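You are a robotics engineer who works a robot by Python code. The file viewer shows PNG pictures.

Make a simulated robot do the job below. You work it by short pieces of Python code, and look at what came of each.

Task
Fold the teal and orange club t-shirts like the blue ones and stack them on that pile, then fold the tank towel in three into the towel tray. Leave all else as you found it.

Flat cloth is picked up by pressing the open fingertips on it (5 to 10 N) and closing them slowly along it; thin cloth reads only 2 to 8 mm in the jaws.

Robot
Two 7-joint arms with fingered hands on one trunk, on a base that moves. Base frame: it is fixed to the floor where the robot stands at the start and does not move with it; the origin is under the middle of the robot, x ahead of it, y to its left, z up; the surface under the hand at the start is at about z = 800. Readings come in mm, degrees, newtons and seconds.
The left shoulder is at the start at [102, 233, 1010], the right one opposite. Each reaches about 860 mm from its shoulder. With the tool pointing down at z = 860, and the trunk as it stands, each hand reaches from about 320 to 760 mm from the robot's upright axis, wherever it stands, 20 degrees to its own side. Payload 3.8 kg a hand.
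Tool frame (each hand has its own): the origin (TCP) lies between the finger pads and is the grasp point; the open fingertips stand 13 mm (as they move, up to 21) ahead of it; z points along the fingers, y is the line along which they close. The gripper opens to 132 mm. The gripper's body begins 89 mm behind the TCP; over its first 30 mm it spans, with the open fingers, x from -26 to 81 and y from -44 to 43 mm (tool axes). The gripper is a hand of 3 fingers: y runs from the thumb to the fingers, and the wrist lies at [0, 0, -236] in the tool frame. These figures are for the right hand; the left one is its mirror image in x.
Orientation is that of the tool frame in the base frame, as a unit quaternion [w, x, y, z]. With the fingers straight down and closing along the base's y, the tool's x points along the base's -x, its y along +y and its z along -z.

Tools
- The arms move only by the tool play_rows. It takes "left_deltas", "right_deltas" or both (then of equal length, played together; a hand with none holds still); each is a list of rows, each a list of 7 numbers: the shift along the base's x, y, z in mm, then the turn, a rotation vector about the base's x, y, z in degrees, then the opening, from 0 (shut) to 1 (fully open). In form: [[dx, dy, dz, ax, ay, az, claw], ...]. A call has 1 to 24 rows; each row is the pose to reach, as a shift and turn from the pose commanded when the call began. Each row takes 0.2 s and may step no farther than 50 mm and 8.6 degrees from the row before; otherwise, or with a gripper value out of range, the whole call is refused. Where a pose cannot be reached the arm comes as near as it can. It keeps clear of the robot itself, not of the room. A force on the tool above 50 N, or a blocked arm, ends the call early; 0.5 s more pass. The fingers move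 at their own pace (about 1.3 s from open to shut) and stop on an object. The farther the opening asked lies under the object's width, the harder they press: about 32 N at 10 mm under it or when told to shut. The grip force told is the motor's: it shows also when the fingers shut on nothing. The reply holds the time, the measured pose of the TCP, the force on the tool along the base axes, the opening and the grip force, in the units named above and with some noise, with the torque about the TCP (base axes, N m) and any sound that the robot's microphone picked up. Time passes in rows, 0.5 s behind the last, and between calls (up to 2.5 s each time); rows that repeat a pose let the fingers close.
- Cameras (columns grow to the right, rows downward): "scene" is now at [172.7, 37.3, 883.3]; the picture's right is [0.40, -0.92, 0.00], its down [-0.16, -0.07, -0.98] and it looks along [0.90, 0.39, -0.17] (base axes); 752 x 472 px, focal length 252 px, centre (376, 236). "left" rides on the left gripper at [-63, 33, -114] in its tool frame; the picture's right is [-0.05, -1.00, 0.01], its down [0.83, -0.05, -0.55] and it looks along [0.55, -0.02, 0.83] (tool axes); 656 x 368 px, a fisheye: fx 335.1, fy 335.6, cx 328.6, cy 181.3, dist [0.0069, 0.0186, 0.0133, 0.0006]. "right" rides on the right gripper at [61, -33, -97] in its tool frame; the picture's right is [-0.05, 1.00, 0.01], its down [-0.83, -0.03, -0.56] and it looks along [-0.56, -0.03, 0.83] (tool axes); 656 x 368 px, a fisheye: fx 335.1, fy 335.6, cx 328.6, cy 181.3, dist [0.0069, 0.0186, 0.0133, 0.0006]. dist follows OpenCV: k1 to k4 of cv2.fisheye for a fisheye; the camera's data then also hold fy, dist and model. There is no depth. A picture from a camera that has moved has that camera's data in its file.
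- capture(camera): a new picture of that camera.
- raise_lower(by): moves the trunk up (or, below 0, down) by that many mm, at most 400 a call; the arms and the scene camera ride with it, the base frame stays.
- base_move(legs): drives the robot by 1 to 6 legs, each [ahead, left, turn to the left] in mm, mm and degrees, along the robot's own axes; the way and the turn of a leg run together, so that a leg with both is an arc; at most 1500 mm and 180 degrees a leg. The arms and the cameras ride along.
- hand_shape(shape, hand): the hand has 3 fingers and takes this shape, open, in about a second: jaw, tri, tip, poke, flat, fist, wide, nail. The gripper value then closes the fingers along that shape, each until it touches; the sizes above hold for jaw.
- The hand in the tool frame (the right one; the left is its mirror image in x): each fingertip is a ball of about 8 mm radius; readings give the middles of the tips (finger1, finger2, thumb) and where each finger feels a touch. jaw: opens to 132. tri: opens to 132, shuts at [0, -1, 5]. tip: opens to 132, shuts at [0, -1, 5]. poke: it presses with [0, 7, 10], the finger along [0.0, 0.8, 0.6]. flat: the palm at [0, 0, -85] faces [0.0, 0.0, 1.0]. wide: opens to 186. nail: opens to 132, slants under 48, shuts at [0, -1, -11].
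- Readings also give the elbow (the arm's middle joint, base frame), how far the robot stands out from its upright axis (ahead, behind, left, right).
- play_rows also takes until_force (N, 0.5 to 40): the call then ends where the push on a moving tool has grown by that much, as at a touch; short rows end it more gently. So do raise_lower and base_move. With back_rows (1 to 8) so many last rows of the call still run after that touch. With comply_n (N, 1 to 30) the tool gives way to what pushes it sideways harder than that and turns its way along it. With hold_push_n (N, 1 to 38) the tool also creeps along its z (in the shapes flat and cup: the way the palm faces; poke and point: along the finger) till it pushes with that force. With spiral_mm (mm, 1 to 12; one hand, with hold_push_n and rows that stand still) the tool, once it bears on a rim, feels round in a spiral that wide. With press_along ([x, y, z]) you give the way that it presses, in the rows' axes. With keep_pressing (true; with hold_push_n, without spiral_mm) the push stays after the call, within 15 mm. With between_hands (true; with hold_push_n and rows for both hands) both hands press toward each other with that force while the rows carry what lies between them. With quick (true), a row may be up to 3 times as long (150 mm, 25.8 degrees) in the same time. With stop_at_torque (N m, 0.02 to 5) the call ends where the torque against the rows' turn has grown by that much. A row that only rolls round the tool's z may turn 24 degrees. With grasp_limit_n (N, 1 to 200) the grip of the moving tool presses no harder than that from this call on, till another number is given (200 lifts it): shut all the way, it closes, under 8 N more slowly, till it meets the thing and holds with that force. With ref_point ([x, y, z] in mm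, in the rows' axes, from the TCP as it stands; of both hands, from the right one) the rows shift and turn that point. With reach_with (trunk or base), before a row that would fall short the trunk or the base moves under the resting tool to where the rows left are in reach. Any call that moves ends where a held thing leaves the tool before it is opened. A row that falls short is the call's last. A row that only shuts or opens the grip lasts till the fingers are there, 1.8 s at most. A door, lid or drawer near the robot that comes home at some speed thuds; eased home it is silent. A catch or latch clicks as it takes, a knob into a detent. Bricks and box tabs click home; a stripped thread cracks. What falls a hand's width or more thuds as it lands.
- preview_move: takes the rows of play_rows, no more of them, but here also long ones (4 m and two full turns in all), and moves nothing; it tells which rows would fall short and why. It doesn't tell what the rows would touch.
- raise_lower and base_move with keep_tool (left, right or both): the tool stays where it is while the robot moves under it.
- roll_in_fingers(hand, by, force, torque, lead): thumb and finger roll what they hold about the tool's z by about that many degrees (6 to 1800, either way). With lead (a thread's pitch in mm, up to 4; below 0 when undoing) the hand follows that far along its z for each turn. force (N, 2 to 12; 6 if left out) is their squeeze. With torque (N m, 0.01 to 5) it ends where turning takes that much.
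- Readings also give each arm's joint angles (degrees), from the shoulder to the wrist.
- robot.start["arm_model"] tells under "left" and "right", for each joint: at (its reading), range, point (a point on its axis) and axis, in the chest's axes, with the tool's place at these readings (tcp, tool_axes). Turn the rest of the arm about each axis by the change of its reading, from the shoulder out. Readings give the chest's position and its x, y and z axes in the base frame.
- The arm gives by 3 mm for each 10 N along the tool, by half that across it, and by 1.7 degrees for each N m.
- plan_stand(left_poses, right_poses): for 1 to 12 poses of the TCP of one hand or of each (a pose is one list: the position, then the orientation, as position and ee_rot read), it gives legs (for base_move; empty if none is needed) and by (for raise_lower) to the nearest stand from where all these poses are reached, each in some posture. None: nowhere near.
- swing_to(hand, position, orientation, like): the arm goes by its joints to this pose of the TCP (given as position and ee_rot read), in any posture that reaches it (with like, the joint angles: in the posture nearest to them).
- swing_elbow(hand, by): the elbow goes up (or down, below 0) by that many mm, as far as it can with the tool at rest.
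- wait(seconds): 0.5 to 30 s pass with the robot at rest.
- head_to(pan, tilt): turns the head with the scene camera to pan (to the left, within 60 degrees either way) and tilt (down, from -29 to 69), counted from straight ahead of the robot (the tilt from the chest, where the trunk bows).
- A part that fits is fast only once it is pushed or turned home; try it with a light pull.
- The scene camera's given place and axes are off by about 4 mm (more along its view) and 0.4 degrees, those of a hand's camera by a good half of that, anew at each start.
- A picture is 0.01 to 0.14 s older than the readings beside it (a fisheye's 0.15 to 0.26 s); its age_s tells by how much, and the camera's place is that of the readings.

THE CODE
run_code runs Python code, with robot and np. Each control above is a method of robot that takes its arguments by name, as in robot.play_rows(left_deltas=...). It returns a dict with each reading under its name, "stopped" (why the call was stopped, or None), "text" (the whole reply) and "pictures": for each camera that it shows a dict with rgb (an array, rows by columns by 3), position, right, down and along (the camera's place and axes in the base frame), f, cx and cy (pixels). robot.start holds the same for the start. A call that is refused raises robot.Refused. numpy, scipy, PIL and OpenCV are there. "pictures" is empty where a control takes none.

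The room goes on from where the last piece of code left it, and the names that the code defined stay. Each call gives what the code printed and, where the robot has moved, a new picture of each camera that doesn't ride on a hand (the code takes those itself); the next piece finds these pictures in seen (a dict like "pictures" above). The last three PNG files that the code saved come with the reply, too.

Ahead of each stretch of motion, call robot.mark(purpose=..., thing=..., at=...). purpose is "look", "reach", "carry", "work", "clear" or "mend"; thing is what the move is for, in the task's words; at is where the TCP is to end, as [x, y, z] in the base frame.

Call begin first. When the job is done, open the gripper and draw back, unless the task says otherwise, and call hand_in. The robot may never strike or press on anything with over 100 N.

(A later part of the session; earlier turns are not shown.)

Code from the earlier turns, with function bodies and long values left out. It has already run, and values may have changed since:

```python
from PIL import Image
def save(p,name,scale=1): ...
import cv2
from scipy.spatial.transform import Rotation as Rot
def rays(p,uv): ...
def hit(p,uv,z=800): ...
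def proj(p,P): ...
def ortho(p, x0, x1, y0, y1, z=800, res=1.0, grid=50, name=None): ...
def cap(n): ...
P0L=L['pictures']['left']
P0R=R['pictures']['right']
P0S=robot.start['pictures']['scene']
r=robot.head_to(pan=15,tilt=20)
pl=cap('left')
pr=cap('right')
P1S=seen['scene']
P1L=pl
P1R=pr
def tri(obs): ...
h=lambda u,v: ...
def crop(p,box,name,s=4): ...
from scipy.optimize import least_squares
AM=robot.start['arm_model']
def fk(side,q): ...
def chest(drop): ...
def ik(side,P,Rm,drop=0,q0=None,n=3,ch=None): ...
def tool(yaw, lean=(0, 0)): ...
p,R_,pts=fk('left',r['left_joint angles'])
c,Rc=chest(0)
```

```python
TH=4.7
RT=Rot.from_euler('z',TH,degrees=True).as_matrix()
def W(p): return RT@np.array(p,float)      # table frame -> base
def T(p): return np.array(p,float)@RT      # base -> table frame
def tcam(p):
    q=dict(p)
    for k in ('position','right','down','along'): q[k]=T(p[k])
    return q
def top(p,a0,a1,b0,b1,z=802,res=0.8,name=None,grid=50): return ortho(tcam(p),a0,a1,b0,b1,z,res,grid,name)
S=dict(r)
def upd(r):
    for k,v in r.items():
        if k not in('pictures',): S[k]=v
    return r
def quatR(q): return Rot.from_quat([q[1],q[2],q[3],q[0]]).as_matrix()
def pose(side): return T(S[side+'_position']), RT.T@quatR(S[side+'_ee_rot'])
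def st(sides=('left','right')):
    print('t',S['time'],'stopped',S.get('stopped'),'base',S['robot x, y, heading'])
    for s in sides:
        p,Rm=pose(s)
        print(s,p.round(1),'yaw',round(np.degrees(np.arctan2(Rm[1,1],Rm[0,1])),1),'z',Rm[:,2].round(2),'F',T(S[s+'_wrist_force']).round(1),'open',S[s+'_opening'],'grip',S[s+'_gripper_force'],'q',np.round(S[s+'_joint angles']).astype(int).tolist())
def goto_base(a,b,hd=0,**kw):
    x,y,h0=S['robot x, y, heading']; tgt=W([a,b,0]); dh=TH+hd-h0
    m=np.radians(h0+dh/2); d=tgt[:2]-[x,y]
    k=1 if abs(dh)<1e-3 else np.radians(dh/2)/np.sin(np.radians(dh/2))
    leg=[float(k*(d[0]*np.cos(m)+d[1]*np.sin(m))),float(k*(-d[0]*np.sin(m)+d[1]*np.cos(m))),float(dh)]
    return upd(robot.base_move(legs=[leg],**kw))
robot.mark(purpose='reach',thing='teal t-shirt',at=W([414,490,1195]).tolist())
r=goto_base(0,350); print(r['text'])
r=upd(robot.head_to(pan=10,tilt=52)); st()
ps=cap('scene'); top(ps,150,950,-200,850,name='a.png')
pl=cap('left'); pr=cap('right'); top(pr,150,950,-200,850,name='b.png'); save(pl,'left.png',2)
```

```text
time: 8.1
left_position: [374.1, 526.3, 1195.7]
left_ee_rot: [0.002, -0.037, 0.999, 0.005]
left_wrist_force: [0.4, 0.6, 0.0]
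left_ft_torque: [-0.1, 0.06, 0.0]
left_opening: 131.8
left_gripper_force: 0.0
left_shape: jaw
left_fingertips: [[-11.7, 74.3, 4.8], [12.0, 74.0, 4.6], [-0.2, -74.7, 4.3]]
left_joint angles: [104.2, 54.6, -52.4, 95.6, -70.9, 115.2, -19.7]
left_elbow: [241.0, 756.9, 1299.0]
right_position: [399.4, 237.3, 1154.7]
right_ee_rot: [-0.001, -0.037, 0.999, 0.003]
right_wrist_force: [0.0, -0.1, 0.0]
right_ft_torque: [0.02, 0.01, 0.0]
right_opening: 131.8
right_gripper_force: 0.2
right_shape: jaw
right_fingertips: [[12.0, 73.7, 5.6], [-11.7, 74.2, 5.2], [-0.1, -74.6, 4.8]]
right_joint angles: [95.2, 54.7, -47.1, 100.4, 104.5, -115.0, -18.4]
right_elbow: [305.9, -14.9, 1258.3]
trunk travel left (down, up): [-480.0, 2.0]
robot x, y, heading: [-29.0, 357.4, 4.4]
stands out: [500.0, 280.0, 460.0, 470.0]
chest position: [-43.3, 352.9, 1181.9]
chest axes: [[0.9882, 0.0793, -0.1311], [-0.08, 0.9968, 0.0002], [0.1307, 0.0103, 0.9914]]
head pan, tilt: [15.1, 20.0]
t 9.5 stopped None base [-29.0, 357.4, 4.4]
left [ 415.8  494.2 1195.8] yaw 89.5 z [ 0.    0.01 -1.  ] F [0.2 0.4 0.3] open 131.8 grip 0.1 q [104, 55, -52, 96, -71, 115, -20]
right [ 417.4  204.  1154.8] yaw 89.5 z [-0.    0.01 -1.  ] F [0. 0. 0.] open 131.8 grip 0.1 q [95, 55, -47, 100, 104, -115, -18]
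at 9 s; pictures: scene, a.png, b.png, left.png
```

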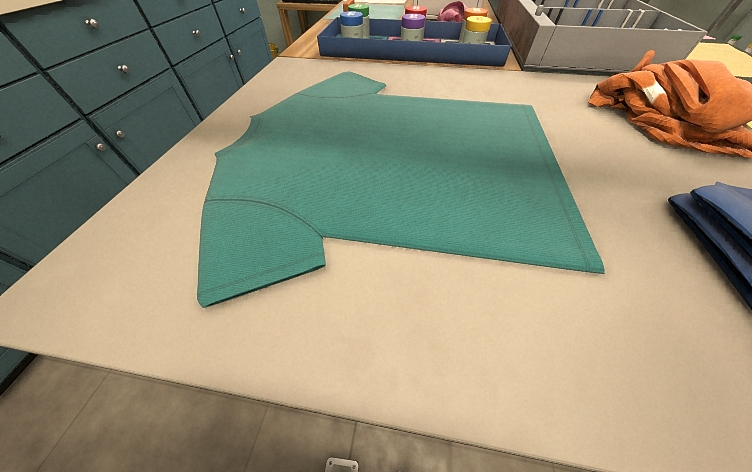

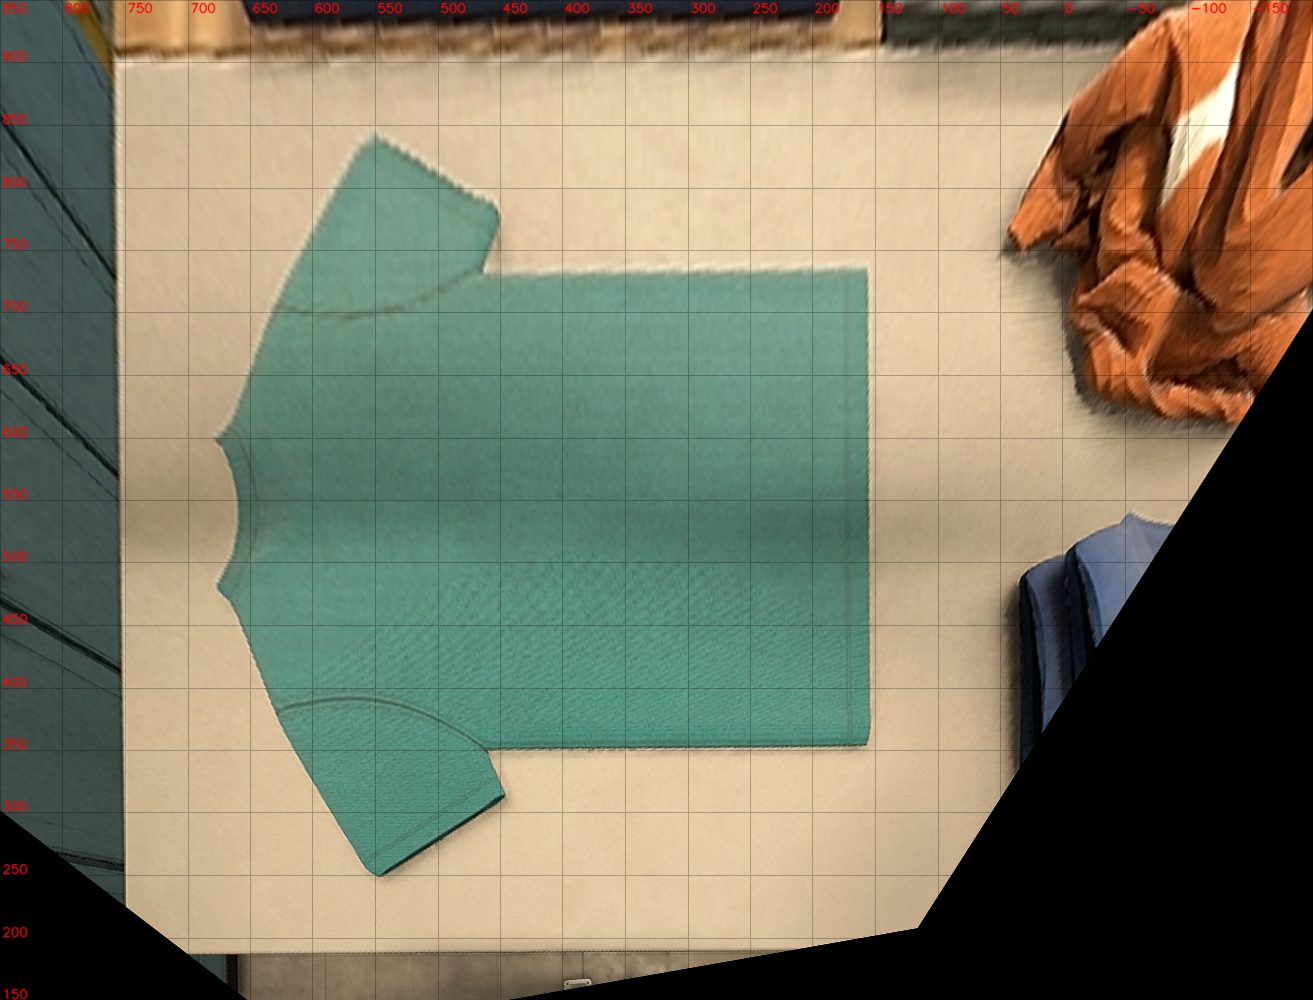

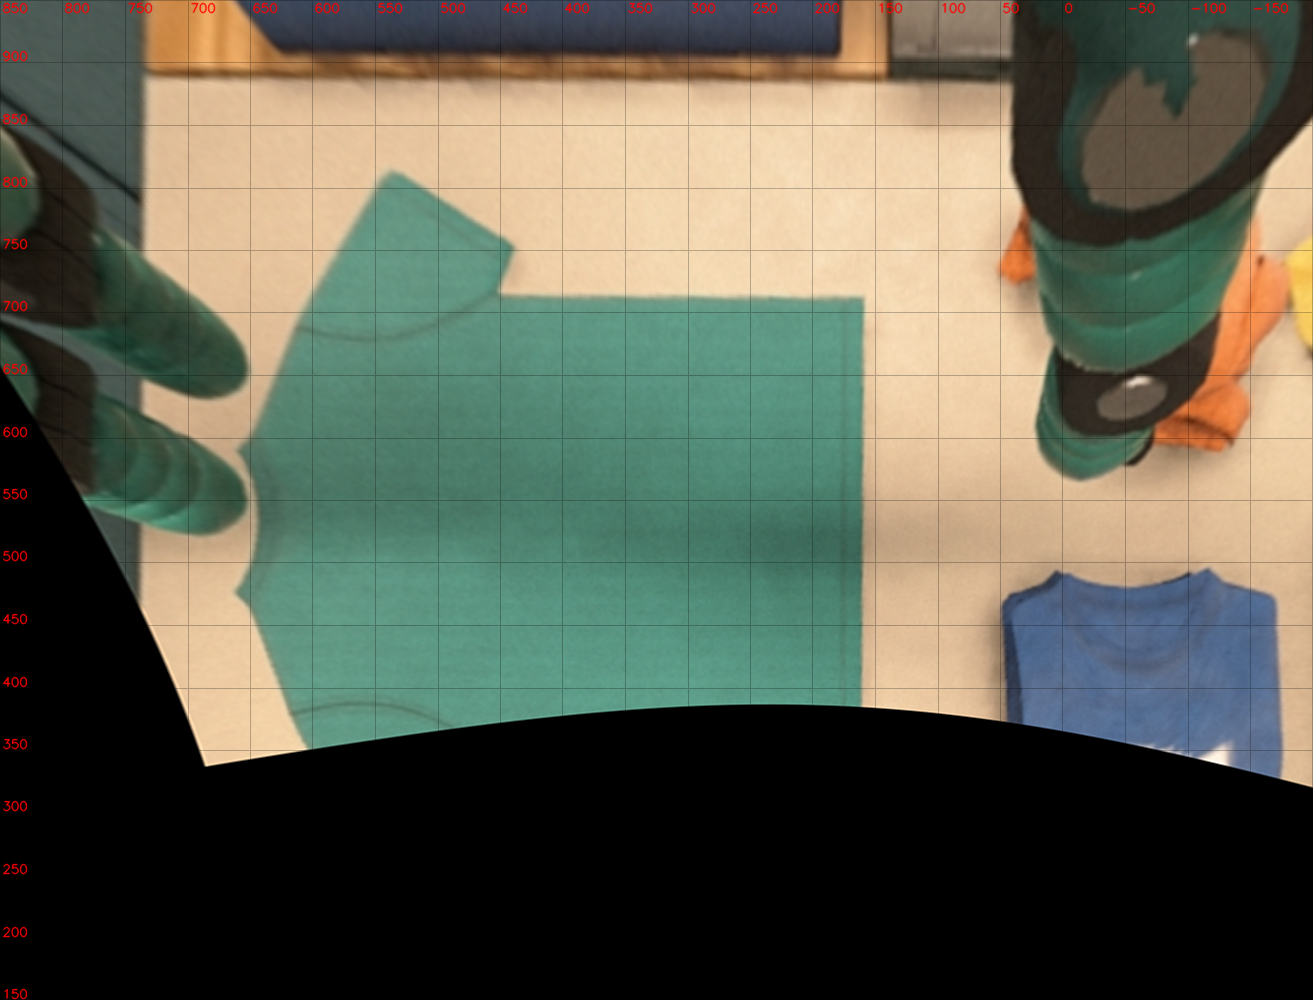

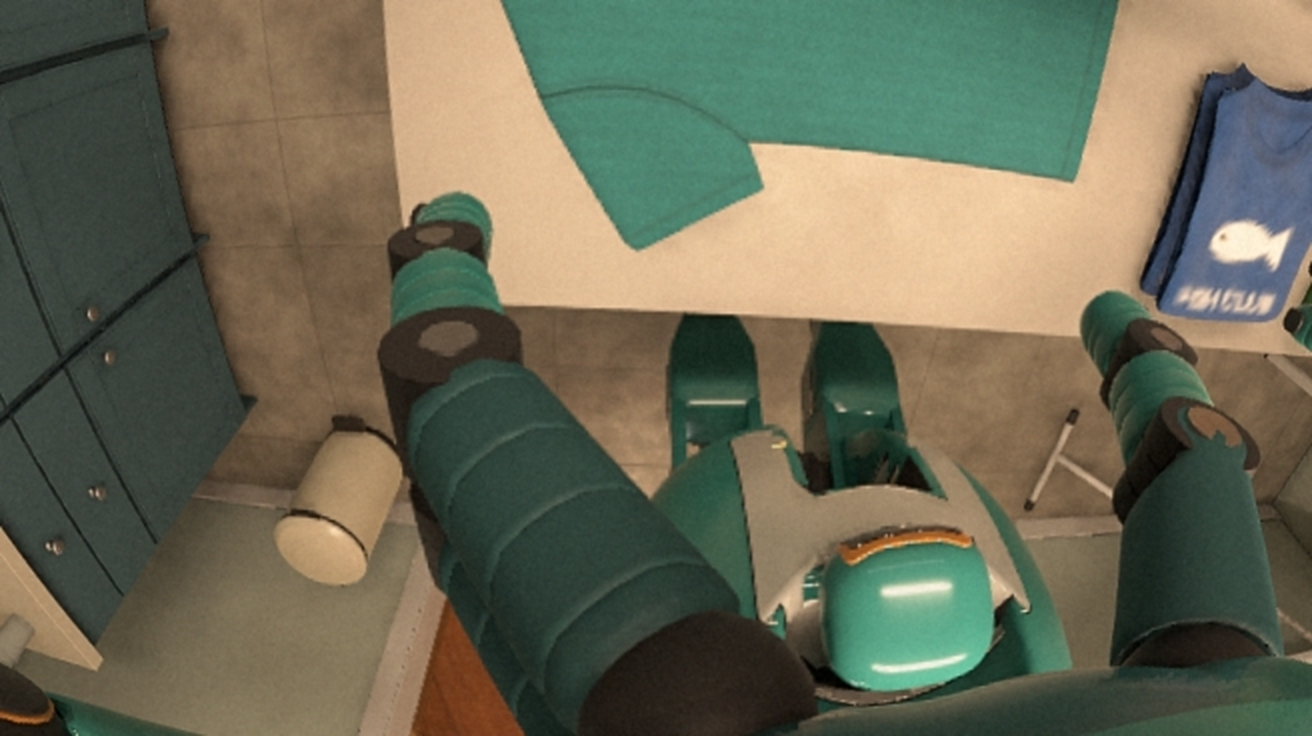

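```python
P2S=ps;P2L=pl;P2R=pr
# corner features of the teal shirt (table frame guesses)
G={'hemN':(353,160),'hemF':(718,160),'pitN':(350,457),'pitF':(716,455),'tipN':(252,543),'tipF':(818,540),'cufN':(313,443),'cufF':(757,441),'neckN':(478,667),'neckF':(592,667)}
def tealmask(p):
    hsv=cv2.cvtColor(np.ascontiguousarray(p['rgb']),cv2.COLOR_RGB2HSV).astype(int)
    return (hsv[...,0]>60)&(hsv[...,0]<98)&(hsv[...,1]>40)
views={'P0S':P0S,'P1S':P1S,'P2S':P2S,'P0L':P0L,'P1L':P1L,'P2L':P2L,'P1R':P1R,'P2R':P2R}
tiles=[];meta=[]
for vn,p in views.items():
    for g,(a,b) in G.items():
        uv=proj(p,W([a,b,802]))[0]; H,Wd=p['rgb'].shape[:2]
        if vn!='P0S' and 12<uv[0]<Wd-12 and 12<uv[1]<H-12:
            u,v=int(round(uv[0])),int(round(uv[1]))
            t=np.array(Image.fromarray(p['rgb']).crop((u-12,v-12,u+13,v+13)).resize((175,175),Image.BICUBIC))
            cv2.line(t,(87,80),(87,94),(255,0,0),1);cv2.line(t,(80,87),(94,87),(255,0,0),1)
            cv2.putText(t,f'{len(meta)} {vn} {g}',(2,12),0,0.42,(0,0,255),1,cv2.LINE_AA); tiles.append(t); meta.append((vn,g,u,v))
while len(tiles)%8: tiles.append(np.zeros_like(tiles[0]))
Image.fromarray(np.vstack([np.hstack(tiles[i:i+8]) for i in range(0,len(tiles),8)])).save('a.png')
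print(len(meta))
```

```text
38
at 9 s; pictures: a.png
```

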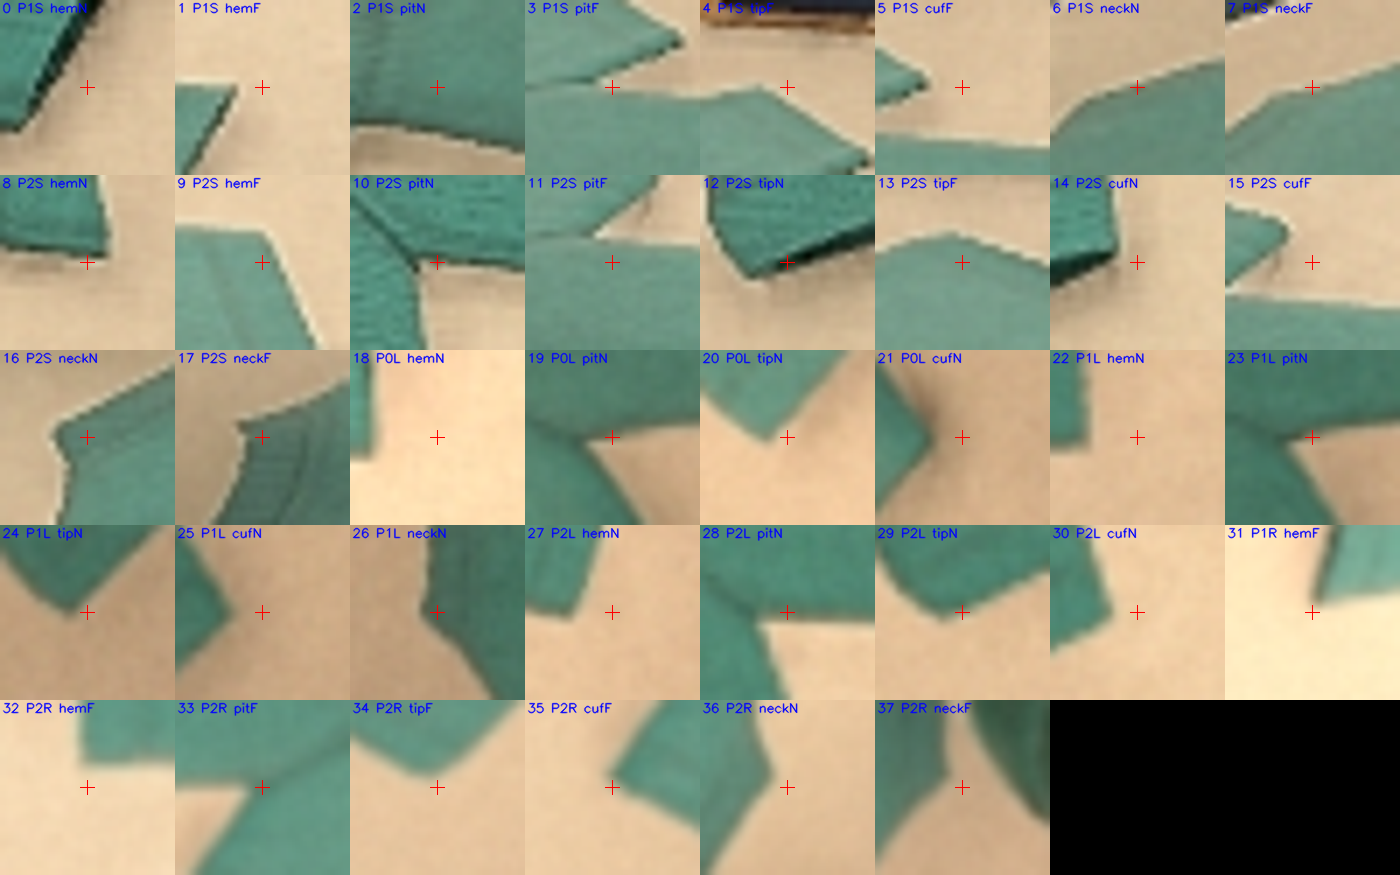

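```python
clk={0:(20,130),1:(236,87),4:(758,88),5:(928,84),8:(107,255),9:(263,233),10:(415,260),11:(592,237),12:(752,277),13:(953,234),14:(1117,252),15:(1288,230),16:(54,432),17:(238,424),18:(374,457),19:(582,442),20:(766,442),21:(933,440),22:(1087,447),23:(1283,442),24:(70,616),25:(233,617),26:(421,614),27:(573,618),28:(756,620),29:(942,621),30:(1112,616),31:(1315,603),32:(81,766),33:(250,788),34:(432,778),35:(608,774),36:(773,775),37:(949,776)}
obs=[]
for i,(X,Y) in clk.items():
    vn,g,u,v=meta[i]; obs.append((vn,g,(u+(X-(i%8)*175-87)/7,v+(Y-(i//8)*175-87)/7)))
obs+=[('P0S','hemN',(285,287)),('P0S','hemF',(392,228))]
names=list(G)
def fixcam(p,e):
    q=dict(p); M=np.array([p['right'],p['down'],p['along']])
    q['position']=np.array(p['position'])+e[:3]@M
    M2=Rot.from_rotvec(np.radians(e[3:6])).as_matrix().T@M
    q['right'],q['down'],q['along']=M2
    return q
def res(x):
    E={'S':x[0:6],'L':x[6:12],'R':x[12:18]}; bo=x[18:21]; P=x[21:].reshape(-1,3); out=[]
    for vn,g,uv in obs:
        X=W(P[names.index(g)])
        if vn[1]=='2': X=Rot.from_euler('z',bo[2],degrees=True).apply(X-[-29,357,0])+[-29+bo[0],357+bo[1],0]
        out+=list((proj(fixcam(views[vn],E[vn[2]]),X)[0]-uv)/0.7)
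    out+=list(x[0:3]/[3,3,6])+list(x[3:6]/0.4)+list(x[6:9]/3)+list(x[9:12]/0.35)+list(x[12:15]/3)+list(x[15:18]/0.35)+list(bo/[3,3,0.3])
    out+=list((P[:,2]-803)/np.array([2,2,2,2,2,2,6,6,2,2]))
    return np.array(out)
x0=np.r_[np.zeros(21),np.array([[*G[g],803] for g in names]).ravel()]
s=least_squares(res,x0); x=s.x
print(np.sqrt(np.mean(s.fun**2)));print(x[:18].reshape(3,6).round(2),x[18:21].round(2))
for g,p in zip(names,x[21:].reshape(-1,3)): print(g,p.round(1))
ECAM={'scene':x[0:6],'left':x[6:12],'right':x[12:18]}
```

```text
0.4706630439853923
[[ 0.34 -0.98  9.   -0.18  0.14  0.21]
 [ 2.04 -2.41 -2.4  -0.08  0.44 -0.13]
 [ 3.34  1.29  1.03 -0.22  0.18 -0.21]] [ 0.45 -0.75 -0.01]
hemN [353.1 165.  802.4]
hemF [715.9 165.5 803.5]
pitN [350.5 459.3 802.3]
pitF [718.4 459.4 802.2]
tipN [252.6 541.8 803.1]
tipF [813.9 540.7 804.6]
cufN [314.6 443.7 804. ]
cufF [753.2 445.  805.3]
neckN [477.2 667.2 801.9]
neckF [590.5 666.9 802.3]
at 9 s; pictures: none, as the robot has not moved
```

```python
from scipy.interpolate import PchipInterpolator, CubicSpline
from scipy.spatial.transform import Slerp
def cap(n): return fixcam(robot.capture(camera=n)['pictures'][n],ECAM[n])
OPEN={'left':132.,'right':132.}
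def sample(start,wps,n,ease=True,ts=None):
    # start,wps: (pos,R,open_mm); smooth curve through them, n rows
    K=[start]+list(wps); P=np.array([k[0] for k in K],float); Rs=Rot.from_matrix(np.array([k[1] for k in K])); O=np.array([k[2] for k in K],float)
    if ts is None:
        d=np.linalg.norm(np.diff(P,axis=0),axis=1); an=np.degrees((Rs[1:]*Rs[:-1].inv()).magnitude())
        t=np.r_[0,np.cumsum(np.maximum(np.maximum(d,an*5.5),1e-2))]
    else: t=np.r_[0,ts].astype(float)
    t=t/t[-1]; u=np.arange(1,n+1)/n
    if ease: u=0.6*u+0.4*(0.5-0.5*np.cos(np.pi*u))
    u=np.clip(u,0,1)
    Pi=PchipInterpolator(t,P)(u); Ri=Slerp(t,Rs)(u).as_matrix(); Oi=np.interp(u,t,O)
    return [(Pi[i],Ri[i],Oi[i]) for i in range(n)]
def cur(side):
    p,Rm=pose(side); return (p,Rm,OPEN[side])
def deltas(side,rows):
    p0,R0,_=cur(side); out=[]
    for p,Rm,o in rows:
        out.append([*map(float,RT@(np.array(p)-p0)),*map(float,RT@Rot.from_matrix(Rm@R0.T).as_rotvec(degrees=True)),float(np.clip(o/132,0,1))])
    return out
def steps(start,rows):
    K=[start]+rows; P=np.array([k[0] for k in K],float); Rs=Rot.from_matrix(np.array([k[1] for k in K]))
    return np.linalg.norm(np.diff(P,axis=0),axis=1).max(), np.degrees((Rs[1:]*Rs[:-1].inv()).magnitude()).max()
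def plan(L=None,R=None,v=42,n=None,ts=None,ease=True):
    for m in ([n] if n else range(2,200)):
        out={s:sample(cur(s),w,m,ease,ts) for s,w in (('left',L),('right',R)) if w}
        if n or all(steps(cur(s),rw)[0]<=v and steps(cur(s),rw)[1]<=8.0 for s,rw in out.items()): return out
def prev(rows):
    n=len(next(iter(rows.values()))); idx=np.unique(np.linspace(0,n-1,min(n,24)).round().astype(int))
    r=robot.preview_move(**{s+'_deltas':deltas(s,[rw[i] for i in idx]) for s,rw in rows.items()}); print('preview',n,'rows:',r['text']); return r
def run(rows,quiet=False,**kw):
    n=len(next(iter(rows.values()))); k=int(np.ceil(n/24)); cuts=np.linspace(0,n,k+1).round().astype(int)
    for i0,i1 in zip(cuts[:-1],cuts[1:]):
        r=upd(robot.play_rows(**{s+'_deltas':deltas(s,rw[i0:i1]) for s,rw in rows.items()},**kw))
        for s,rw in rows.items(): OPEN[s]=float(rw[i1-1][2])
        if r['stopped']: break
    extra=[l for l in r['text'].split('\n') if not l.startswith(('left_','right_','time','trunk','robot x','stands','chest','head pan'))]
    if extra: print('\n'.join(extra))
    if not quiet: st(tuple(rows))
    return r
def mark(purpose,thing,at): robot.mark(purpose=purpose,thing=thing,at=[float(v) for v in W(at).round(0)])
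D=tool(90)
rows=plan(L=[([310,527,960],D,60),([283,529,845],D,38)],R=[([375,200,950],D,60),([368,200,845],D,42)])
prev(rows)
```

```text
preview 11 rows: every row is in reach
left fingertips at the last pose, as now bent (base frame): [[245.0, 625.0, 840.0], [221.0, 623.0, 840.0], [245.0, 476.0, 841.0]]
right fingertips at the last pose, as now bent (base frame): [[332.0, 302.0, 840.0], [356.0, 304.0, 840.0], [356.0, 155.0, 841.0]]
at 9 s; pictures: scene
```

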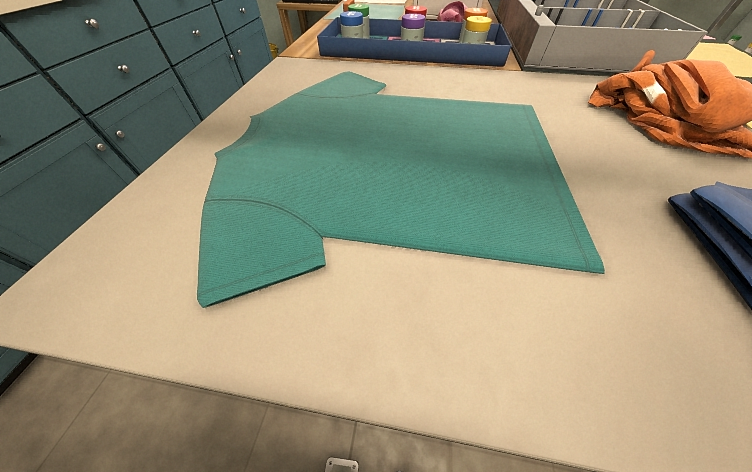

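```python
mark('reach','teal t-shirt: near sleeve and hem corner',[283,529,840])
rows=plan(L=[([310,527,960],D,60),([283,529,840],D,38)],R=[([375,200,950],D,60),([368,200,840],D,42)])
run(rows); print(S['left_fingertips'],S['right_fingertips'])
def tips(side):
    p,Rm=pose(side); return p+np.array(S[side+'_fingertips'])@Rm.T
print(tips('left').round(1),tips('right').round(1))
pl=cap('left');pr=cap('right');save(pl,'left.png',2);save(pr,'right.png',2)
```

```text
left joints allow a turn about the tool's z of: [180.0, -190.0]
right joints allow a turn about the tool's z of: [200.0, -160.0]
t 12.3 stopped None base [-29.0, 357.4, 4.4]
left [282.9 529.3 839.5] yaw 89.8 z [-0. -0. -1.] F [0.  0.2 0.2] open 34.6 grip 0.0 q [70, 63, -82, 136, -111, 78, 0]
right [367.9 199.4 839.4] yaw 89.8 z [ 0.01 -0.   -1.  ] F [-0.  -0.1  0.2] open 41.6 grip 0.1 q [71, 56, -76, 118, 74, -80, -12]
[[-11.9, 24.4, 3.6], [12.1, 24.0, 3.9], [0.2, -23.2, 3.1]] [[11.8, 27.6, 5.1], [-12.4, 27.4, 5.0], [0.0, -29.6, 3.6]]
[[294.9 553.6 835.8]
 [270.9 553.3 835.6]
 [282.6 506.1 836.4]] [[356.2 227.1 834.1]
 [380.4 226.8 834.4]
 [367.8 169.8 835.9]]
at 12 s; pictures: scene, left.png, right.png
```

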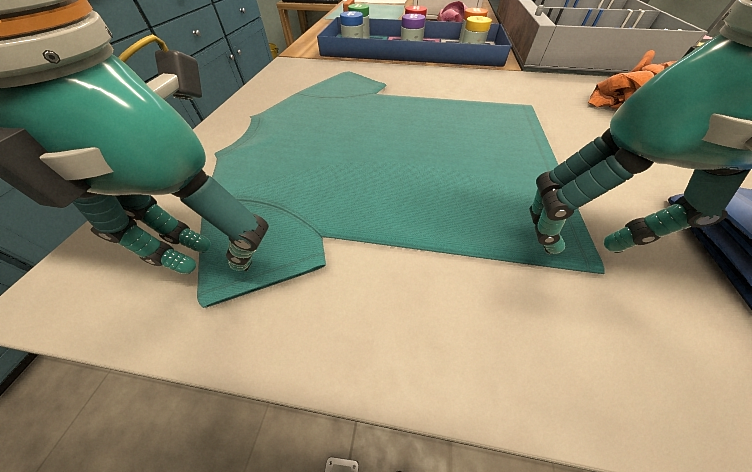

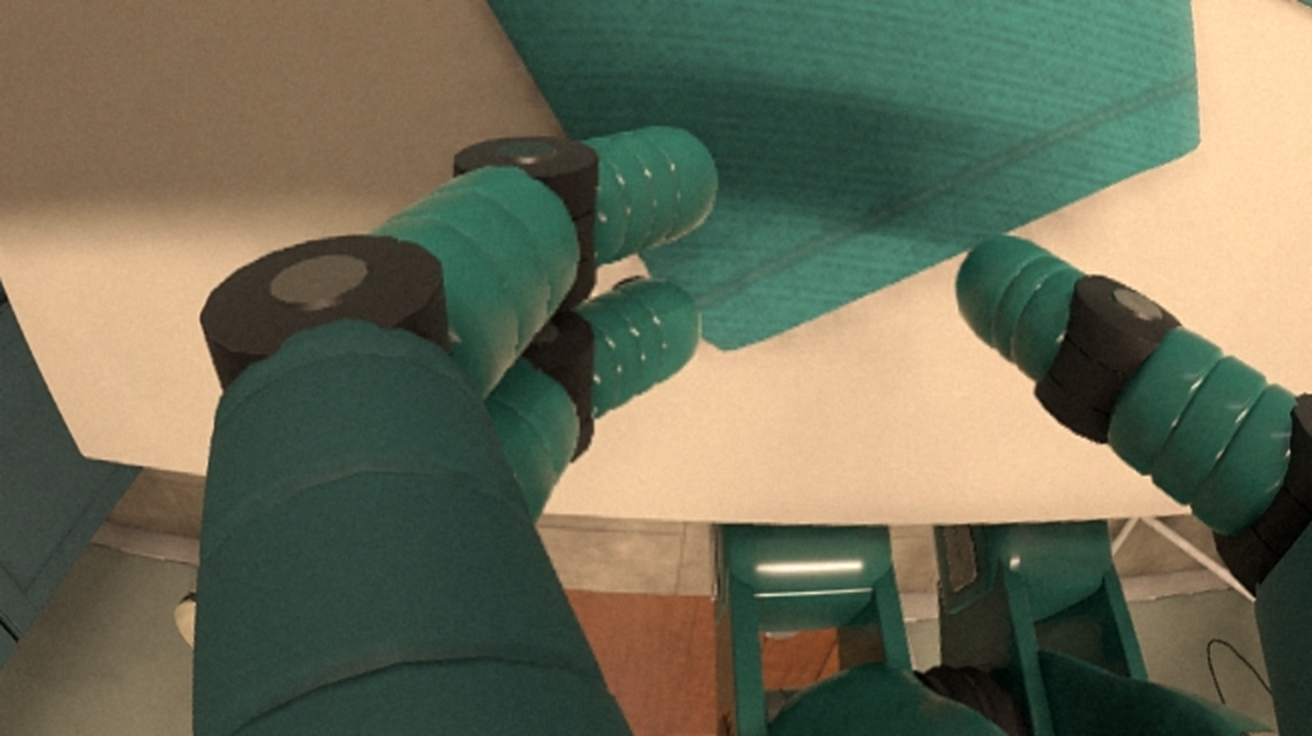

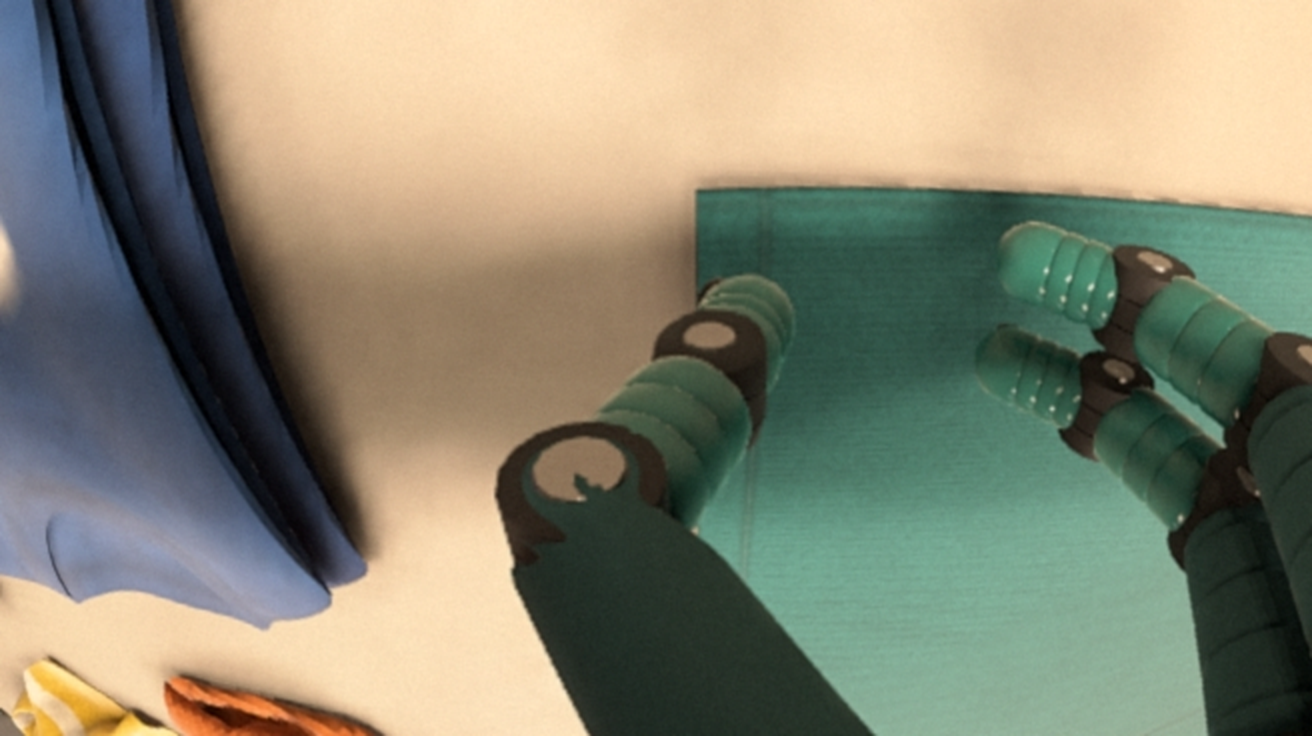

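```python
rows=plan(L=[([283,529,819],D,38)],R=[([368,201,819],D,42)],n=3)
for s in rows: rows[s]+= [rows[s][-1]]*0
run(rows)
def still(n,sides=('left','right')): return {s:[cur(s)]*n for s in sides}
r=run(still(5),hold_push_n=7); print(r['text'])
pl=cap('left');pr=cap('right');save(pl,'left.png',2);save(pr,'right.png',2)
```

```text
left joints allow a turn about the tool's z of: [180.0, -190.0]
right joints allow a turn about the tool's z of: [200.0, -160.0]
t 13.4 stopped None base [-29.0, 357.4, 4.4]
left [283.2 528.8 818.7] yaw 90.3 z [ 0.01 -0.   -1.  ] F [0.1 0.2 0. ] open 38.1 grip 0.0 q [68, 62, -83, 134, -115, 77, 0]
right [368.2 201.4 819.2] yaw 90.3 z [-0.01  0.   -1.  ] F [ 0.   0.1 -0.1] open 42.9 grip 0.1 q [69, 55, -77, 116, 73, -79, -13]
left joints allow a turn about the tool's z of: [200.0, -190.0]
right joints allow a turn about the tool's z of: [200.0, -160.0]
t 14.9 stopped None base [-29.0, 357.4, 4.4]
left [282.9 528.1 815.9] yaw 90.3 z [ 0.01 -0.   -1.  ] F [-0.2  0.4 10. ] open 37.4 grip 0.1 q [68, 61, -83, 134, -115, 77, 0]
right [368.3 201.5 814.5] yaw 90.3 z [-0.    0.01 -1.  ] F [-0.4 -0.5 10.4] open 41.6 grip 0.2 q [69, 54, -77, 116, 72, -78, -14]
time: 14.9
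left_position: [238.7, 549.5, 815.9]
left_ee_rot: [0.004, -0.044, 0.999, 0.0]
left_wrist_force: [-0.2, 0.4, 10.0]
left_mean force: [-0.17, 0.47, 5.65]
left_ft_torque: [0.02, 0.02, 0.0]
left_opening: 37.4
left_gripper_force: 0.1
left_shape: jaw
left_fingertips: [[-12.0, 27.9, 4.8], [11.9, 26.3, 5.0], [0.8, -26.8, 3.9]]
left_joint angles: [67.5, 61.3, -83.1, 133.9, -115.3, 77.2, 0.2]
left_elbow: [187.0, 834.1, 1130.1]
right_position: [350.6, 231.0, 814.5]
right_ee_rot: [-0.001, -0.044, 0.999, 0.003]
right_wrist_force: [-0.4, -0.5, 10.4]
right_mean force: [-0.28, -0.28, 5.74]
right_ft_torque: [-0.02, 0.0, 0.01]
right_opening: 41.6
right_gripper_force: 0.2
right_shape: jaw
right_fingertips: [[12.5, 28.9, 4.1], [-12.4, 27.4, 5.0], [-0.3, -29.8, 4.1]]
right_joint angles: [68.8, 54.3, -76.9, 115.7, 71.9, -78.5, -13.5]
right_elbow: [281.0, -52.9, 1118.0]
left joints allow a turn about the tool's z of: [200.0, -190.0]
right joints allow a turn about the tool's z of: [200.0, -160.0]
trunk travel left (down, up): [-480.0, 2.0]
robot x, y, heading: [-29.0, 357.4, 4.4]
stands out: [410.0, 280.0, 530.0, 500.0]
chest position: [-44.4, 352.9, 1182.3]
chest axes: [[0.9885, 0.0793, -0.129], [-0.08, 0.9968, 0.0], [0.1286, 0.0103, 0.9916]]
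head pan, tilt: [10.1, 52.0]
at 15 s; pictures: scene, left.png, right.png
```

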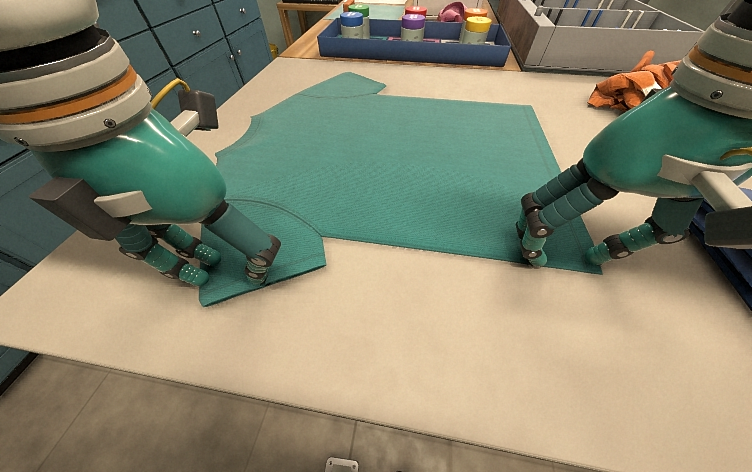

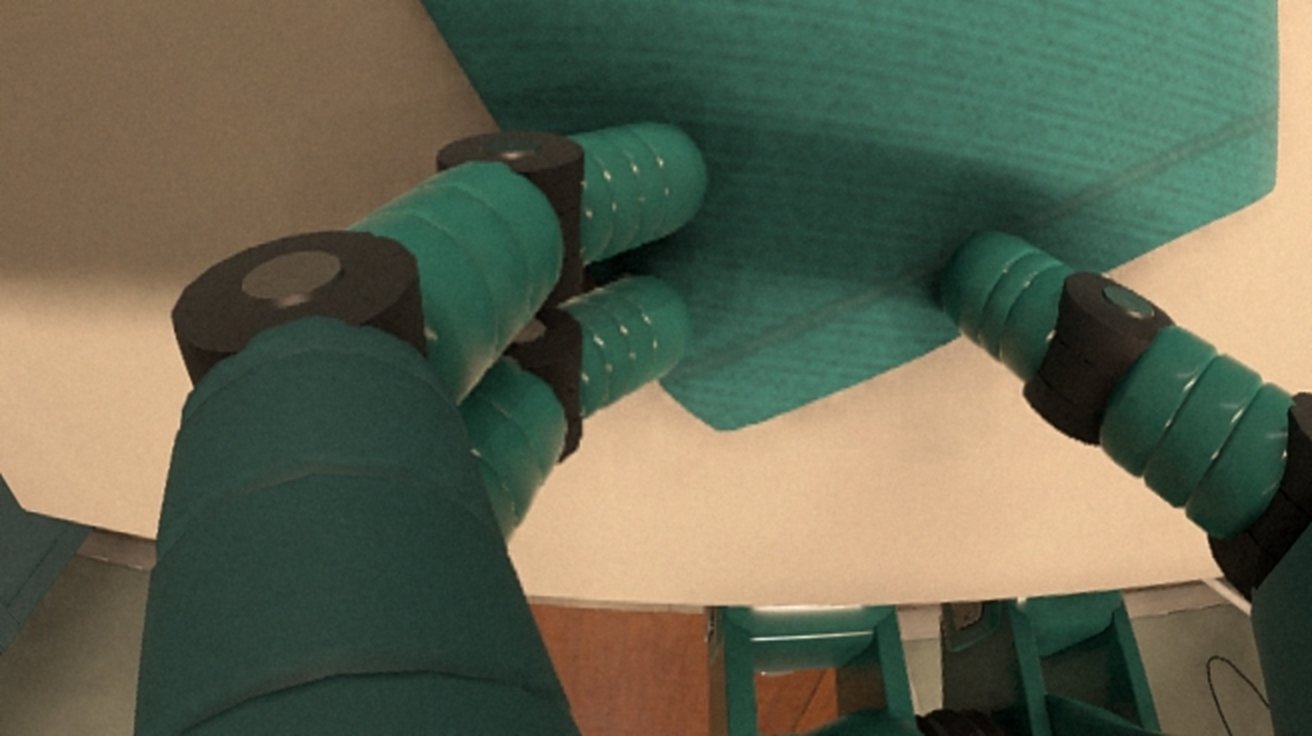

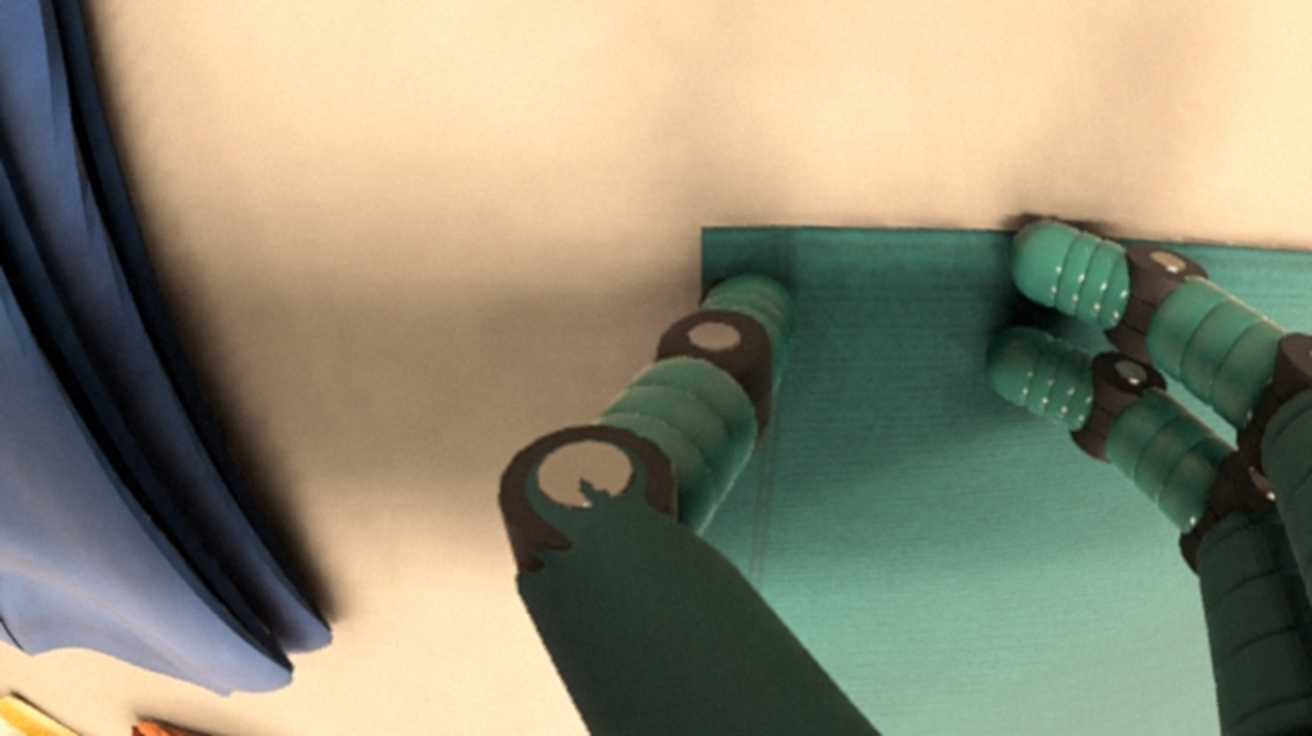

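```python
def closing(shift,n=8,extra=3):
    rows={}
    for s,d in shift.items():
        p,Rm,o=cur(s); rows[s]=[(p+np.array(d)*min(1,(i+1)/n),Rm,o*max(0,1-(i+1)/n)) for i in range(n+extra)]
    return rows
mark('reach','teal t-shirt: pinch sleeve and hem corner',[283,526,816])
r=run(closing({'left':[0,-4,0],'right':[0,16,0]}),hold_push_n=7); print(S['left_fingertips'],S['right_fingertips'])
print([l for l in r['text'].split('\n') if 'touch' in l or 'feel' in l])
pl=cap('left');pr=cap('right');save(pl,'left.png',2);save(pr,'right.png',2)
```

```text
left joints allow a turn about the tool's z of: [210.0, -190.0]
right joints allow a turn about the tool's z of: [200.0, -160.0]
t 17.2 stopped None base [-29.0, 357.4, 4.4]
left [283.  524.8 813.5] yaw 90.3 z [ 0. -0. -1.] F [0.1 1.5 5.9] open 7.8 grip 32.2 q [67, 60, -83, 134, -116, 78, 1]
right [368.4 217.6 811.9] yaw 90.2 z [-0.    0.01 -1.  ] F [-0.6 -1.4  7. ] open 7.0 grip 32.2 q [69, 52, -77, 115, 71, -79, -12]
[[-10.7, 6.3, 3.1], [12.9, 7.1, 3.1], [0.1, -3.2, -1.1]] [[12.1, 6.7, 2.8], [-11.8, 3.9, 1.6], [0.4, -3.3, 0.6]]
[]
at 17 s; pictures: scene, left.png, right.png
```

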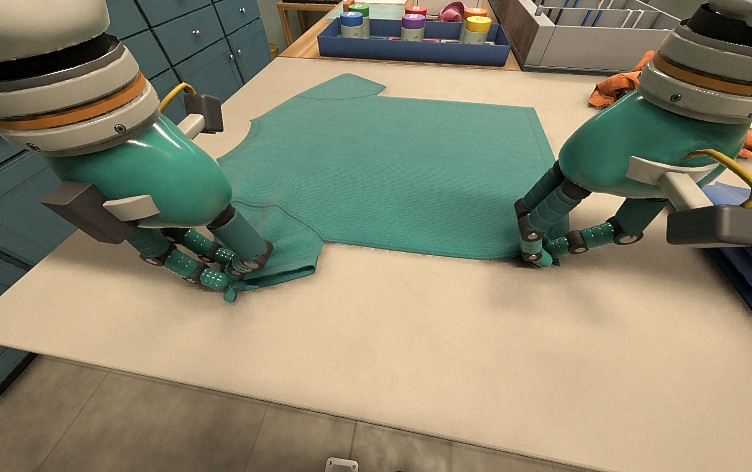

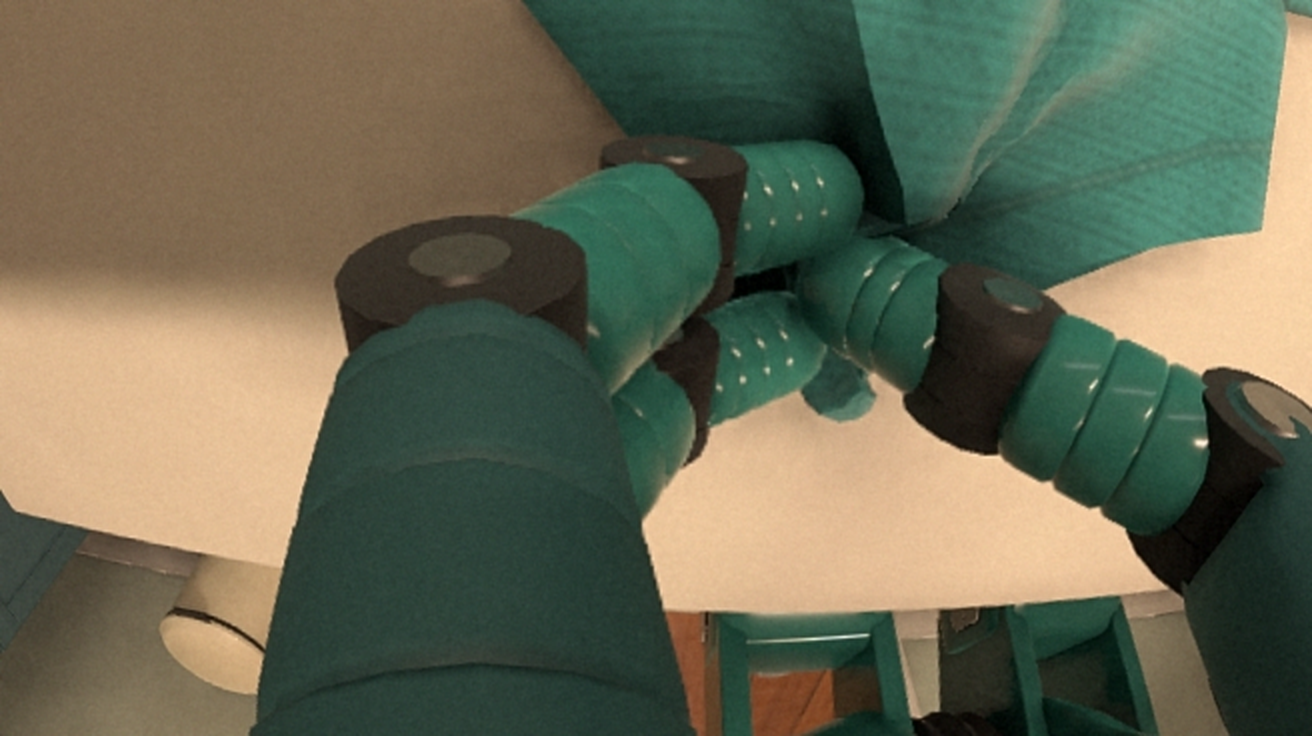

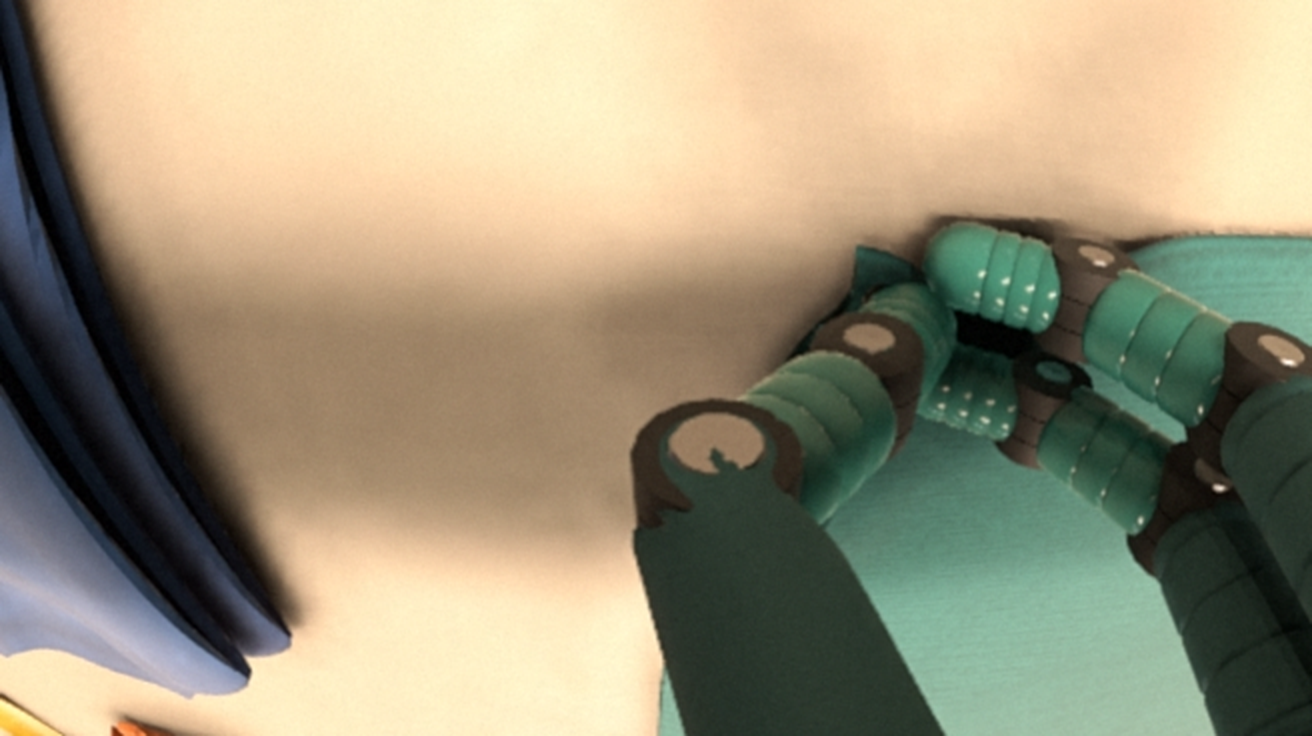

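```python
mark('work','teal t-shirt: fold the near side in',[590,526,822])
def arc(p0,a1,th,k=0.85,z0=813,z1=820):
    c=(p0[0]+a1)/2; r=(a1-p0[0])/2; t=np.radians(th)
    return [c-r*np.cos(t),p0[1],z0+(z1-z0)*th/180+k*abs(r)*np.sin(t)]
pL0,pR0=cur('left')[0],cur('right')[0]
ths=[20,45,70,90]
rows=plan(L=[(arc(pL0,592,t),D,0) for t in ths],R=[(arc(pR0,507,t),tool(90,(-t/180*30,0)),0) for t in ths],ts=ths,v=32)
run(rows)
pl=cap('left');pr=cap('right');save(pl,'left.png',2);save(pr,'right.png',2)
top(cap('scene'),200,900,50,750,name='a.png')
```

```text
left joints allow a turn about the tool's z of: [140.0, -190.0]
right joints allow a turn about the tool's z of: [200.0, -140.0]
stopped in row 9 (right hand): the held thing left the tool; the commanded pose is now the measured one
t 20.0 stopped stopped in row 9 (right hand): the held thing left the tool; the commanded pose is now the measured one base [-29.0, 357.4, 4.4]
left [438.3 524.9 946.3] yaw 89.8 z [ 0.    0.01 -1.  ] F [0.  0.3 0. ] open 7.0 grip 32.5 q [85, 59, -72, 108, -89, 86, -24]
right [437.2 217.1 873.6] yaw 89.9 z [-0.26  0.   -0.97] F [ 0.9  0.4 -0.1] open 0.0 grip 31.9 q [78, 45, -71, 88, 94, -92, -32]
at 21 s; pictures: scene, left.png, right.png, a.png
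```

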